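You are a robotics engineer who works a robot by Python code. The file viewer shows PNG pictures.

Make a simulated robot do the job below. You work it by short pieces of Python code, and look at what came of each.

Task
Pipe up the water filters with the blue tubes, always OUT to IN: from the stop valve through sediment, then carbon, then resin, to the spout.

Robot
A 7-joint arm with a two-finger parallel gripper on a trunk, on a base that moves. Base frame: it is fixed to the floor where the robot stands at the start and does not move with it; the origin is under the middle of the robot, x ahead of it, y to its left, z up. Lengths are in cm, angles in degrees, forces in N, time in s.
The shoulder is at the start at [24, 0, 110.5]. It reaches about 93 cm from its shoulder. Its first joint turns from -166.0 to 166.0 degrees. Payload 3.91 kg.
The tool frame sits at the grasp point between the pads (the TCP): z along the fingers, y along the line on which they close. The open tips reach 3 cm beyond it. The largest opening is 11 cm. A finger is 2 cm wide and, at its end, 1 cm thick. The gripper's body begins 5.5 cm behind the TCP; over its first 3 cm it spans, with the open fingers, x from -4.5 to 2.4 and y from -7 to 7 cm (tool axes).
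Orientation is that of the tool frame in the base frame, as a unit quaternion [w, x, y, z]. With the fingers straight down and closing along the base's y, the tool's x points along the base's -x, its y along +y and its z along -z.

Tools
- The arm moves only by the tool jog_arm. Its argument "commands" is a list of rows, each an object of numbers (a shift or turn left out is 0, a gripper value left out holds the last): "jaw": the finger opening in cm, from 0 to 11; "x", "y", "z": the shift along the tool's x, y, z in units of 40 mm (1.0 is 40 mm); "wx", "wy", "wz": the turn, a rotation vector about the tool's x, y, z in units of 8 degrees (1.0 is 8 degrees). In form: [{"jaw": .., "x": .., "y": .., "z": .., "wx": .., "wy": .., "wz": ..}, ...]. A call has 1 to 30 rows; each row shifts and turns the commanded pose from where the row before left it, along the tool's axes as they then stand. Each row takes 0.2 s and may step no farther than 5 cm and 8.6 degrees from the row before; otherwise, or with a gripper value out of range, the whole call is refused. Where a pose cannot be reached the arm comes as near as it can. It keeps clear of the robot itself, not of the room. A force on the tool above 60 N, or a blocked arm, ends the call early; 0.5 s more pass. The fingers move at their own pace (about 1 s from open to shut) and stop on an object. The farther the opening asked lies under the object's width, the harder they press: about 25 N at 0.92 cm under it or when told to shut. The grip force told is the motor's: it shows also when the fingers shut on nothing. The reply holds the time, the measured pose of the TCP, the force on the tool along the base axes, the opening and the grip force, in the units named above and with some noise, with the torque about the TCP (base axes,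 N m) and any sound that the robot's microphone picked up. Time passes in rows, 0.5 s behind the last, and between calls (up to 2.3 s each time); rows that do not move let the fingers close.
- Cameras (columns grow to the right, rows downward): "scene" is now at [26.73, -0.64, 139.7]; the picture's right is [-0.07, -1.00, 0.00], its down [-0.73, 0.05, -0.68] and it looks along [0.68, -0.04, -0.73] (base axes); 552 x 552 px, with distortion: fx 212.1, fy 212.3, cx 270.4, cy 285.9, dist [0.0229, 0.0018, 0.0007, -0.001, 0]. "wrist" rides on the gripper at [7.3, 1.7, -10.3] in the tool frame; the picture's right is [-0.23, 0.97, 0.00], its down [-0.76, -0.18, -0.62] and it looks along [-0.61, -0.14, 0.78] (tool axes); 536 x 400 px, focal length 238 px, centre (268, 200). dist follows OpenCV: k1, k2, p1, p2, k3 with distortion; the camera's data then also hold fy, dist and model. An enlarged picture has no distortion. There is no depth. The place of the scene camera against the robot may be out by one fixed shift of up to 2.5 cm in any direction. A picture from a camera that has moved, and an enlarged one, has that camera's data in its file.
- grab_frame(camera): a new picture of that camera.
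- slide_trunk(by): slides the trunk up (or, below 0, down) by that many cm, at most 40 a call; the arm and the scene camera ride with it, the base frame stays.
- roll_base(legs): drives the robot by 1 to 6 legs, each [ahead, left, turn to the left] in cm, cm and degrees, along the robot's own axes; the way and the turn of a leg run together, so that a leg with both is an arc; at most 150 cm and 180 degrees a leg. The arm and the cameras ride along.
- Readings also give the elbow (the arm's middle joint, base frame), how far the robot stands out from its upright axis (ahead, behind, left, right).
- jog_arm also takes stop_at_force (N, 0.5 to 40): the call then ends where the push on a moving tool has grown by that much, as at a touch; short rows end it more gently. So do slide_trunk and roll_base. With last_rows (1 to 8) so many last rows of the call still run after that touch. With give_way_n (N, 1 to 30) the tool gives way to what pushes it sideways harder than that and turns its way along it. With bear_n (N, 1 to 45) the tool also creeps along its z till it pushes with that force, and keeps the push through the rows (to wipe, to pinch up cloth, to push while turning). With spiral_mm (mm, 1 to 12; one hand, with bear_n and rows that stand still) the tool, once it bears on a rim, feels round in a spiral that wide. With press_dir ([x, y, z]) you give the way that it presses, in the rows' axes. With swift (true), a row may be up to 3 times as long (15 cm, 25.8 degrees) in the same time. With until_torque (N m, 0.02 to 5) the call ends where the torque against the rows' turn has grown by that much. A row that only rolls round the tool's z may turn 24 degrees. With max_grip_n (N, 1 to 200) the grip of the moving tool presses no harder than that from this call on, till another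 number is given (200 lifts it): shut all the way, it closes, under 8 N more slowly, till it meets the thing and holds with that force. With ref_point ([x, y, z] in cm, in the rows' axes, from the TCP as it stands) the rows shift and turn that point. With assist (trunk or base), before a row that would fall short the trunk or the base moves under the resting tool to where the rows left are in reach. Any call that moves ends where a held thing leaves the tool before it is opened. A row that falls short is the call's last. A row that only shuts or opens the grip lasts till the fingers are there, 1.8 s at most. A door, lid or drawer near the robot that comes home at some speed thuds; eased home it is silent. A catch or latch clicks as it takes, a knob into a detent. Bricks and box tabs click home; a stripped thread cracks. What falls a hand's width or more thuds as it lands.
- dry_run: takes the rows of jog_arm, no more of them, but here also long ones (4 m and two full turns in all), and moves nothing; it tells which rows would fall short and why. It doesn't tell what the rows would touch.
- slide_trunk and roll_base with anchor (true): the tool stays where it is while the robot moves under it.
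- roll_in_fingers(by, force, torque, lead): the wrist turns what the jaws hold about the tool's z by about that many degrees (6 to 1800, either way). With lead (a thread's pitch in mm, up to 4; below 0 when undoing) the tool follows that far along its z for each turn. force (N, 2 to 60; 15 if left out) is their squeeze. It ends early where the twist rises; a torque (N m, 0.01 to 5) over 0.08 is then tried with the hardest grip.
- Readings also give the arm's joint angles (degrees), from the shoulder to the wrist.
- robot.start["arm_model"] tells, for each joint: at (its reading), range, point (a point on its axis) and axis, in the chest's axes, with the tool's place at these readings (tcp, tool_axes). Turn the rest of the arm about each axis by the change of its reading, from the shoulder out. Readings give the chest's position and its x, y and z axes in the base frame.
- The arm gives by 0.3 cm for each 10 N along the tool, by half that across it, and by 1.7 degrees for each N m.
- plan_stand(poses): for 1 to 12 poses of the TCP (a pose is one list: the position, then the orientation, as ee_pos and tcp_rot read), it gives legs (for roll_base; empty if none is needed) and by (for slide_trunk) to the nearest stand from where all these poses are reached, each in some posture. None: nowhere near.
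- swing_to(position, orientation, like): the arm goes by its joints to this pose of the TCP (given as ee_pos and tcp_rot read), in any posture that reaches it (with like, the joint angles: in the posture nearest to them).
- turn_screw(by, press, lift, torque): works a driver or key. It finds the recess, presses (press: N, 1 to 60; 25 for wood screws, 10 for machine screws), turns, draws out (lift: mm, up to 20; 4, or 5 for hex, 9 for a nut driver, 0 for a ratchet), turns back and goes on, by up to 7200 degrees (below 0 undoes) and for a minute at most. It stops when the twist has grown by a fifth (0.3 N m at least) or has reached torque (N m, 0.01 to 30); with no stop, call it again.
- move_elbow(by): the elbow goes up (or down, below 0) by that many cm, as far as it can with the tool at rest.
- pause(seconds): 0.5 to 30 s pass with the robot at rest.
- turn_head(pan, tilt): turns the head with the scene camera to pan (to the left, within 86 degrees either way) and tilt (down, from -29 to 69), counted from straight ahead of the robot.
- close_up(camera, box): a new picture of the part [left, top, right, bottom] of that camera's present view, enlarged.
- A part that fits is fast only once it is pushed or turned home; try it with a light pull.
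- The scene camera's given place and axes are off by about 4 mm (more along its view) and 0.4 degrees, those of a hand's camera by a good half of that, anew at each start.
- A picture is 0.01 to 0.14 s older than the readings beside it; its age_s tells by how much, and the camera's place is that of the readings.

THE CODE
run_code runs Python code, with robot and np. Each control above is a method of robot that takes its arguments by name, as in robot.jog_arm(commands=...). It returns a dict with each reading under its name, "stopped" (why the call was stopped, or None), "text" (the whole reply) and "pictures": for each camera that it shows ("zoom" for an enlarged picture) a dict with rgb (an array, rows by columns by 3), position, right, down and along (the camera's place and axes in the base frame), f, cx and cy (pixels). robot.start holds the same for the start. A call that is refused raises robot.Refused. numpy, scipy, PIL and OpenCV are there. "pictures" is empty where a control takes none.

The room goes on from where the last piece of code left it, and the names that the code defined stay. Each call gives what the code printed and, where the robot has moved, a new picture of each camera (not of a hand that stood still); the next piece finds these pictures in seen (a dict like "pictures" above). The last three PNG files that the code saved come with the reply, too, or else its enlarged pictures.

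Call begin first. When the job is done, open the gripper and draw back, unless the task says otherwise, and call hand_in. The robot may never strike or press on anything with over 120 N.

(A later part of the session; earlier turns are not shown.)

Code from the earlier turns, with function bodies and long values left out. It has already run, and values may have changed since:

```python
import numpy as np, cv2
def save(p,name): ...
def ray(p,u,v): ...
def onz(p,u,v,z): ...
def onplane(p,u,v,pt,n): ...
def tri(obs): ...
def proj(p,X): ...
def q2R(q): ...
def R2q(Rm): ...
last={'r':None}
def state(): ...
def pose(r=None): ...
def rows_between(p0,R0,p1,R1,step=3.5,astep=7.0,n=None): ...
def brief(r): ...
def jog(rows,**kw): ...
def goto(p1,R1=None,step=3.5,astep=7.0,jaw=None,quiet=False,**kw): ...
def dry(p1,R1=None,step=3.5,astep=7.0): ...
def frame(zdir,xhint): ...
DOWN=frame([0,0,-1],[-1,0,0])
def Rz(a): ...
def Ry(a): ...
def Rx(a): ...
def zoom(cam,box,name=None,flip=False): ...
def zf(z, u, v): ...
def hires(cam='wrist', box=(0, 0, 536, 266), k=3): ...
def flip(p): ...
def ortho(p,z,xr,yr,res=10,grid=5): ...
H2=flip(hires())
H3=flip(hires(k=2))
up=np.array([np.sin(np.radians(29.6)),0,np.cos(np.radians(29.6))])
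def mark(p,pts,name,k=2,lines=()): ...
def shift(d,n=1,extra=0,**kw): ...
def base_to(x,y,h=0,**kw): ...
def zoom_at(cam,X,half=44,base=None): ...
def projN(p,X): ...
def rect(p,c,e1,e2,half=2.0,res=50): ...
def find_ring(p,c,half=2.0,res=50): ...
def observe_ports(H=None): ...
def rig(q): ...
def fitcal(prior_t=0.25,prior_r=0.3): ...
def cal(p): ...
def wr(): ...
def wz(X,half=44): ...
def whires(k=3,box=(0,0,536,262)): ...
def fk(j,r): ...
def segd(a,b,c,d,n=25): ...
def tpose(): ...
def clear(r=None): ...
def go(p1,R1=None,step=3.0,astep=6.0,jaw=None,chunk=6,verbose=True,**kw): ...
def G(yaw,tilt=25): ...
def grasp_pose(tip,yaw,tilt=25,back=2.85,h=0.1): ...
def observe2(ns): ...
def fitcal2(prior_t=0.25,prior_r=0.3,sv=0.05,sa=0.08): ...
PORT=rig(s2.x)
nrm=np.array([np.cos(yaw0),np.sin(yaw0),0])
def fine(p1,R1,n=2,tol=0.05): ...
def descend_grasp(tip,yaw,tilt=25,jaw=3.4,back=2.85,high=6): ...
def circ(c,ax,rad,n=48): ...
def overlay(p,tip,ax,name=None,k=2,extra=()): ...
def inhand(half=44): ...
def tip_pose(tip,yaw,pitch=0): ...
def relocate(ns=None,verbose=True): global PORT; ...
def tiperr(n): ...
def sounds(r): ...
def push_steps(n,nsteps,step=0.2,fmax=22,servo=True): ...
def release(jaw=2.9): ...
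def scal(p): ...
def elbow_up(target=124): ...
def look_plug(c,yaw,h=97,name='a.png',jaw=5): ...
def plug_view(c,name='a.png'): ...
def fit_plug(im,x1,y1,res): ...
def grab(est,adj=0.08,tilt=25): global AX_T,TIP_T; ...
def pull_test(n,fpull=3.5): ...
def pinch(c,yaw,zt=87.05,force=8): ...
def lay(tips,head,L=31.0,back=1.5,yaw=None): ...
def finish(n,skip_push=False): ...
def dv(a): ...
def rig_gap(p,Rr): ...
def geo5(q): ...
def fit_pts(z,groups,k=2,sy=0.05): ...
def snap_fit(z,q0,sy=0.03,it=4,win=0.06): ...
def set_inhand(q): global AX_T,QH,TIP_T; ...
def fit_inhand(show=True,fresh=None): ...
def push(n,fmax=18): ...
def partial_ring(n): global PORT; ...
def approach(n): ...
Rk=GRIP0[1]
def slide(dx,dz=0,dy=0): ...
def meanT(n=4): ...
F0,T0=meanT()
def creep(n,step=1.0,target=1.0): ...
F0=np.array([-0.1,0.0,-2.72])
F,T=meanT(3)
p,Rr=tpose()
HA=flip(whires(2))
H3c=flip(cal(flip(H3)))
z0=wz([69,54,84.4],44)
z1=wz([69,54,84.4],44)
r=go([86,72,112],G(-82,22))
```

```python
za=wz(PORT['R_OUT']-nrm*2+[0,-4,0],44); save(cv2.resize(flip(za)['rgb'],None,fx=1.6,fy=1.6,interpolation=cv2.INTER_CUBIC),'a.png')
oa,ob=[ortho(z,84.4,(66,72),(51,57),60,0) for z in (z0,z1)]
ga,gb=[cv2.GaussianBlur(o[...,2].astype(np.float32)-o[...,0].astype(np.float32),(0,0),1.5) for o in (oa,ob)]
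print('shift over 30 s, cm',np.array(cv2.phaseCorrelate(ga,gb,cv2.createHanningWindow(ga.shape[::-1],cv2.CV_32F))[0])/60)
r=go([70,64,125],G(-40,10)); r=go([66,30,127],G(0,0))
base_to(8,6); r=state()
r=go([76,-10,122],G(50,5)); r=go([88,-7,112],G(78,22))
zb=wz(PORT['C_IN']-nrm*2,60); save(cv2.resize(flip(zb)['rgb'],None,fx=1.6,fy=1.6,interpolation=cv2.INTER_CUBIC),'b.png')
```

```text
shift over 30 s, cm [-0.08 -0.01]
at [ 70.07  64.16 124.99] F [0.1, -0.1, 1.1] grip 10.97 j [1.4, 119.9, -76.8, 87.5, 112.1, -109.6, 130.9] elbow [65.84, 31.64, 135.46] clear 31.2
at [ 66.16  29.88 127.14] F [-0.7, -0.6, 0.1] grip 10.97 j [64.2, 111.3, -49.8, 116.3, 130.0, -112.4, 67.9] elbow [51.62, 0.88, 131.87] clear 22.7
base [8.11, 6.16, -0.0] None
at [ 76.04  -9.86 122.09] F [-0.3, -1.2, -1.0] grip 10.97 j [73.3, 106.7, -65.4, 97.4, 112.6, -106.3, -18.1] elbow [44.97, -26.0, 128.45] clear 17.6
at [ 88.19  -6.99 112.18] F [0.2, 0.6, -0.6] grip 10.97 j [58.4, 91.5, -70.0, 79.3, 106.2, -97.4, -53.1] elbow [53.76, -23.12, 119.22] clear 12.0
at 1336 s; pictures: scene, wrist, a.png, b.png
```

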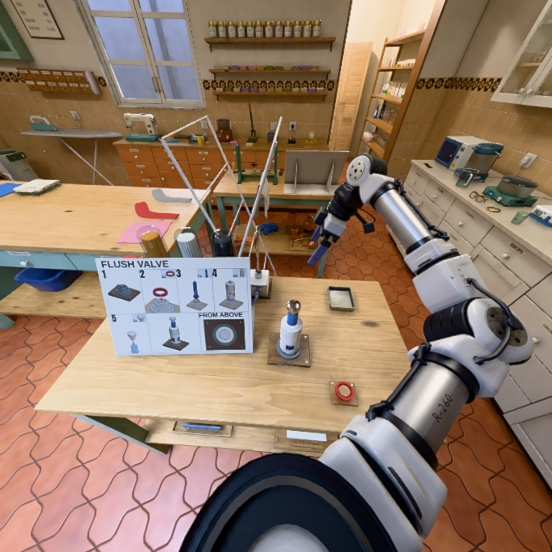

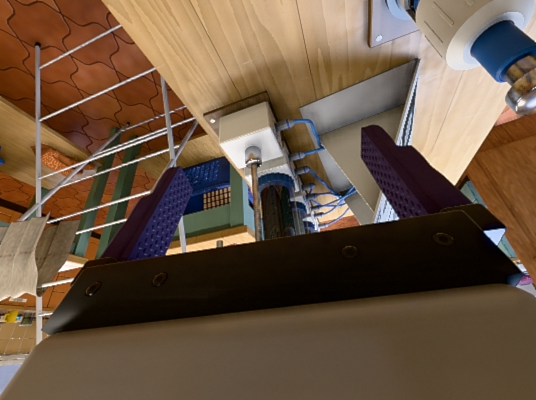

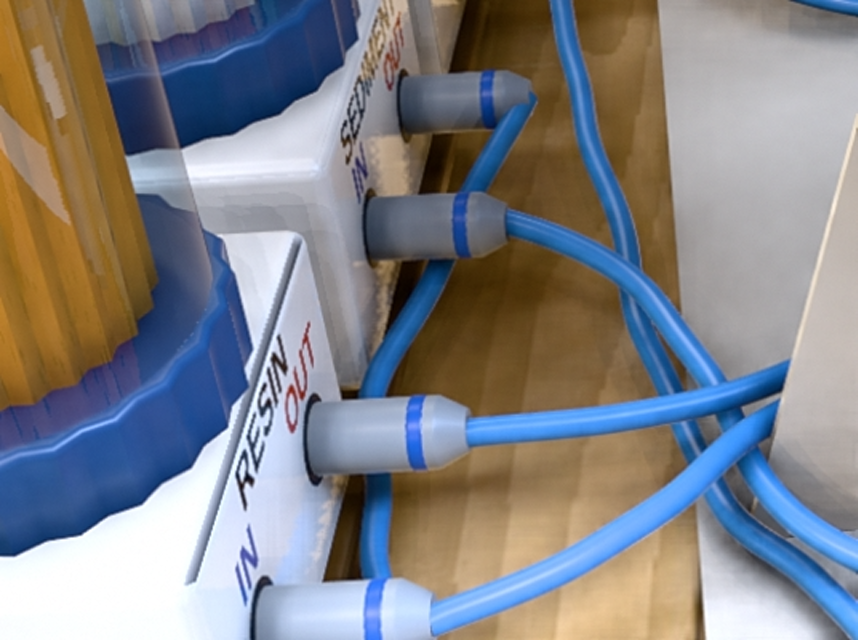

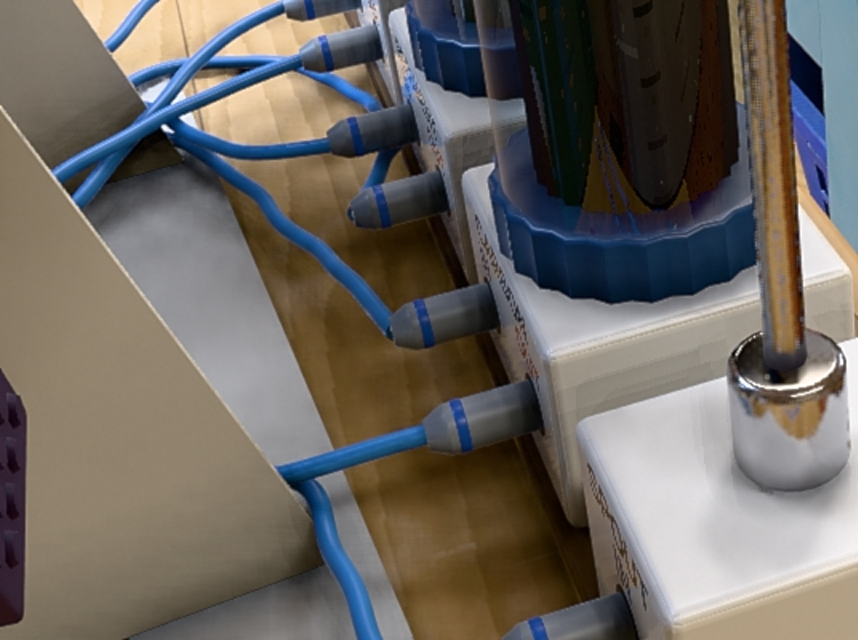

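```python
r=go([76,-10,124],G(50,5)); r=go([64,6,126],G(0,0),jaw=11)
def snapshot():
    return wz([69,13,84.4],60)
s0=snapshot(); r=robot.pause(seconds=30); last['r']=r; s1=snapshot()
oa,ob=[ortho(z,84.4,(65,74),(8,17),60,1) for z in (s0,s1)]; save(np.hstack([oa,ob]),'a.png')
r=go([58,-12,124],G(0,0))
Hn=whires(2); Ho=cal(flip(H2))
save(np.hstack([ortho(h,85.5,(48,104),(-42,22),10,5) for h in (Ho,Hn)]),'b.png')
```

```text
at [ 75.88  -9.84 123.98] F [-0.2, 0.3, -0.2] grip 10.97 j [73.1, 108.5, -64.5, 95.4, 114.4, -107.2, -18.3] elbow [44.56, -25.59, 129.59] clear 19.5
at [ 64.11   5.99 125.95] F [0.0, -0.3, -0.3] grip 10.97 j [71.7, 118.5, -55.0, 116.9, 132.0, -103.6, 59.2] elbow [44.21, -22.05, 135.87] clear 21.3
at [ 58.03 -12.12 123.76] F [0.1, -0.2, 0.1] grip 10.97 j [101.5, 109.5, -53.2, 120.2, 127.4, -108.7, 31.7] elbow [28.17, -27.3, 130.84] clear 21.6
at 1373 s; pictures: scene, wrist, a.png, b.png
```

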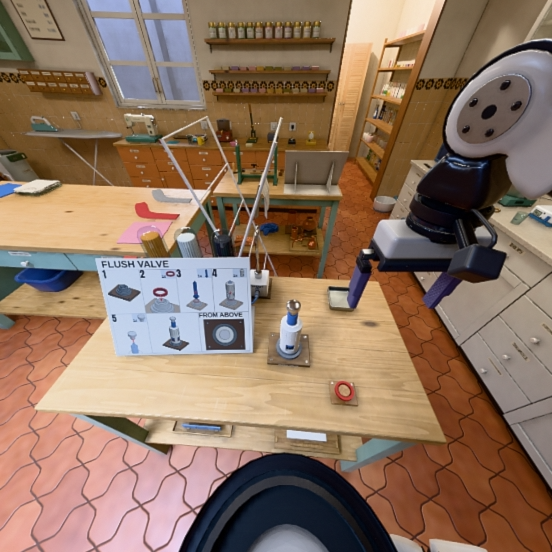

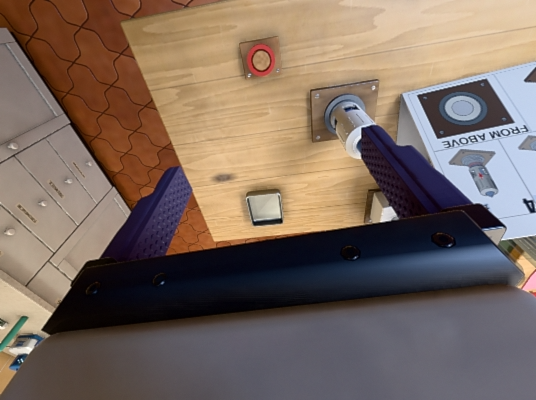

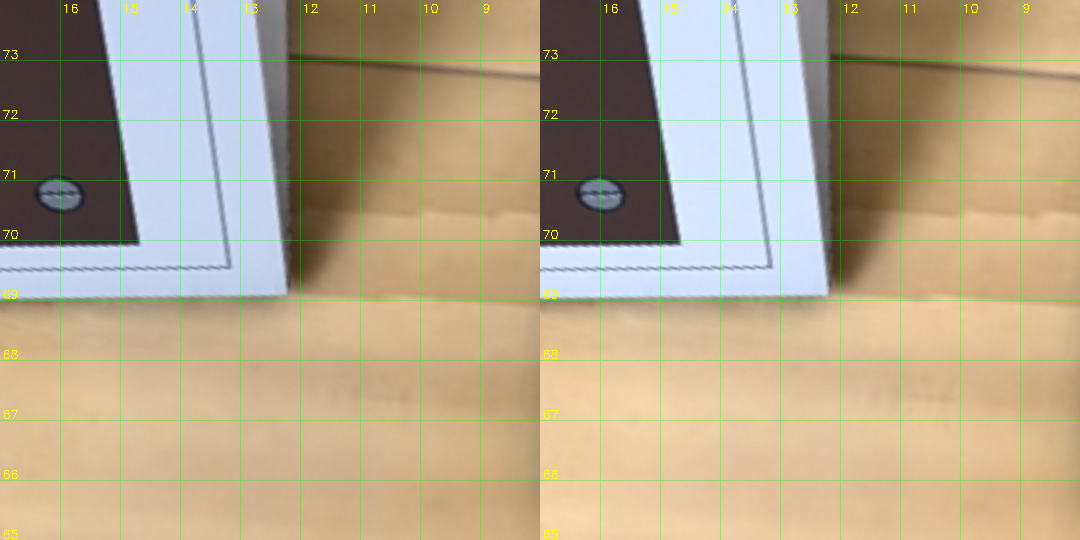

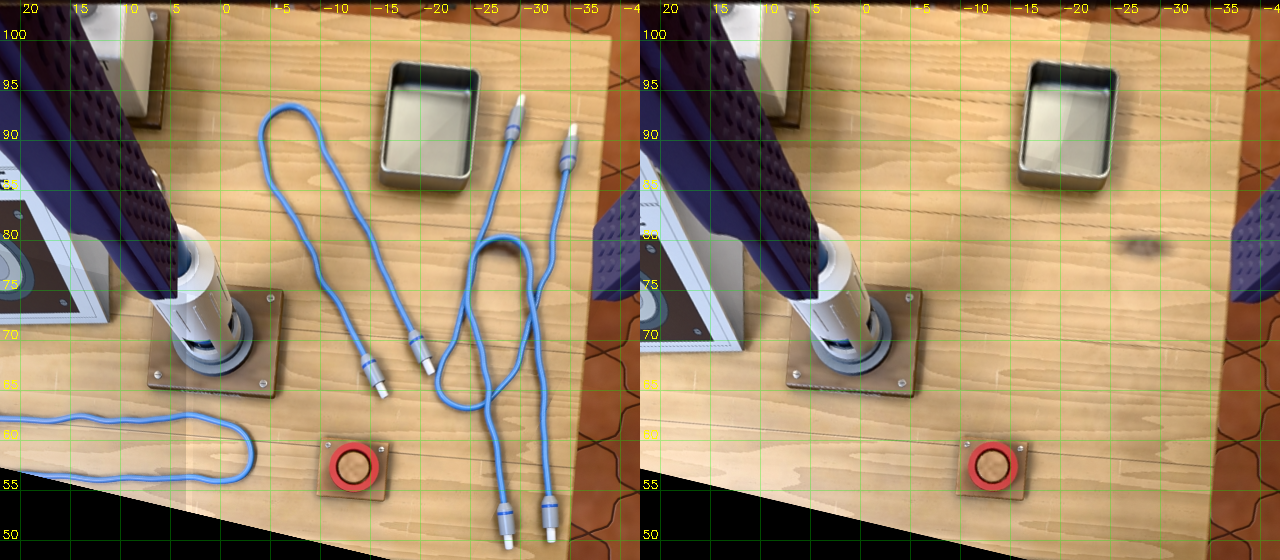

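Request:
hand_in()

```text
Handed in.
```

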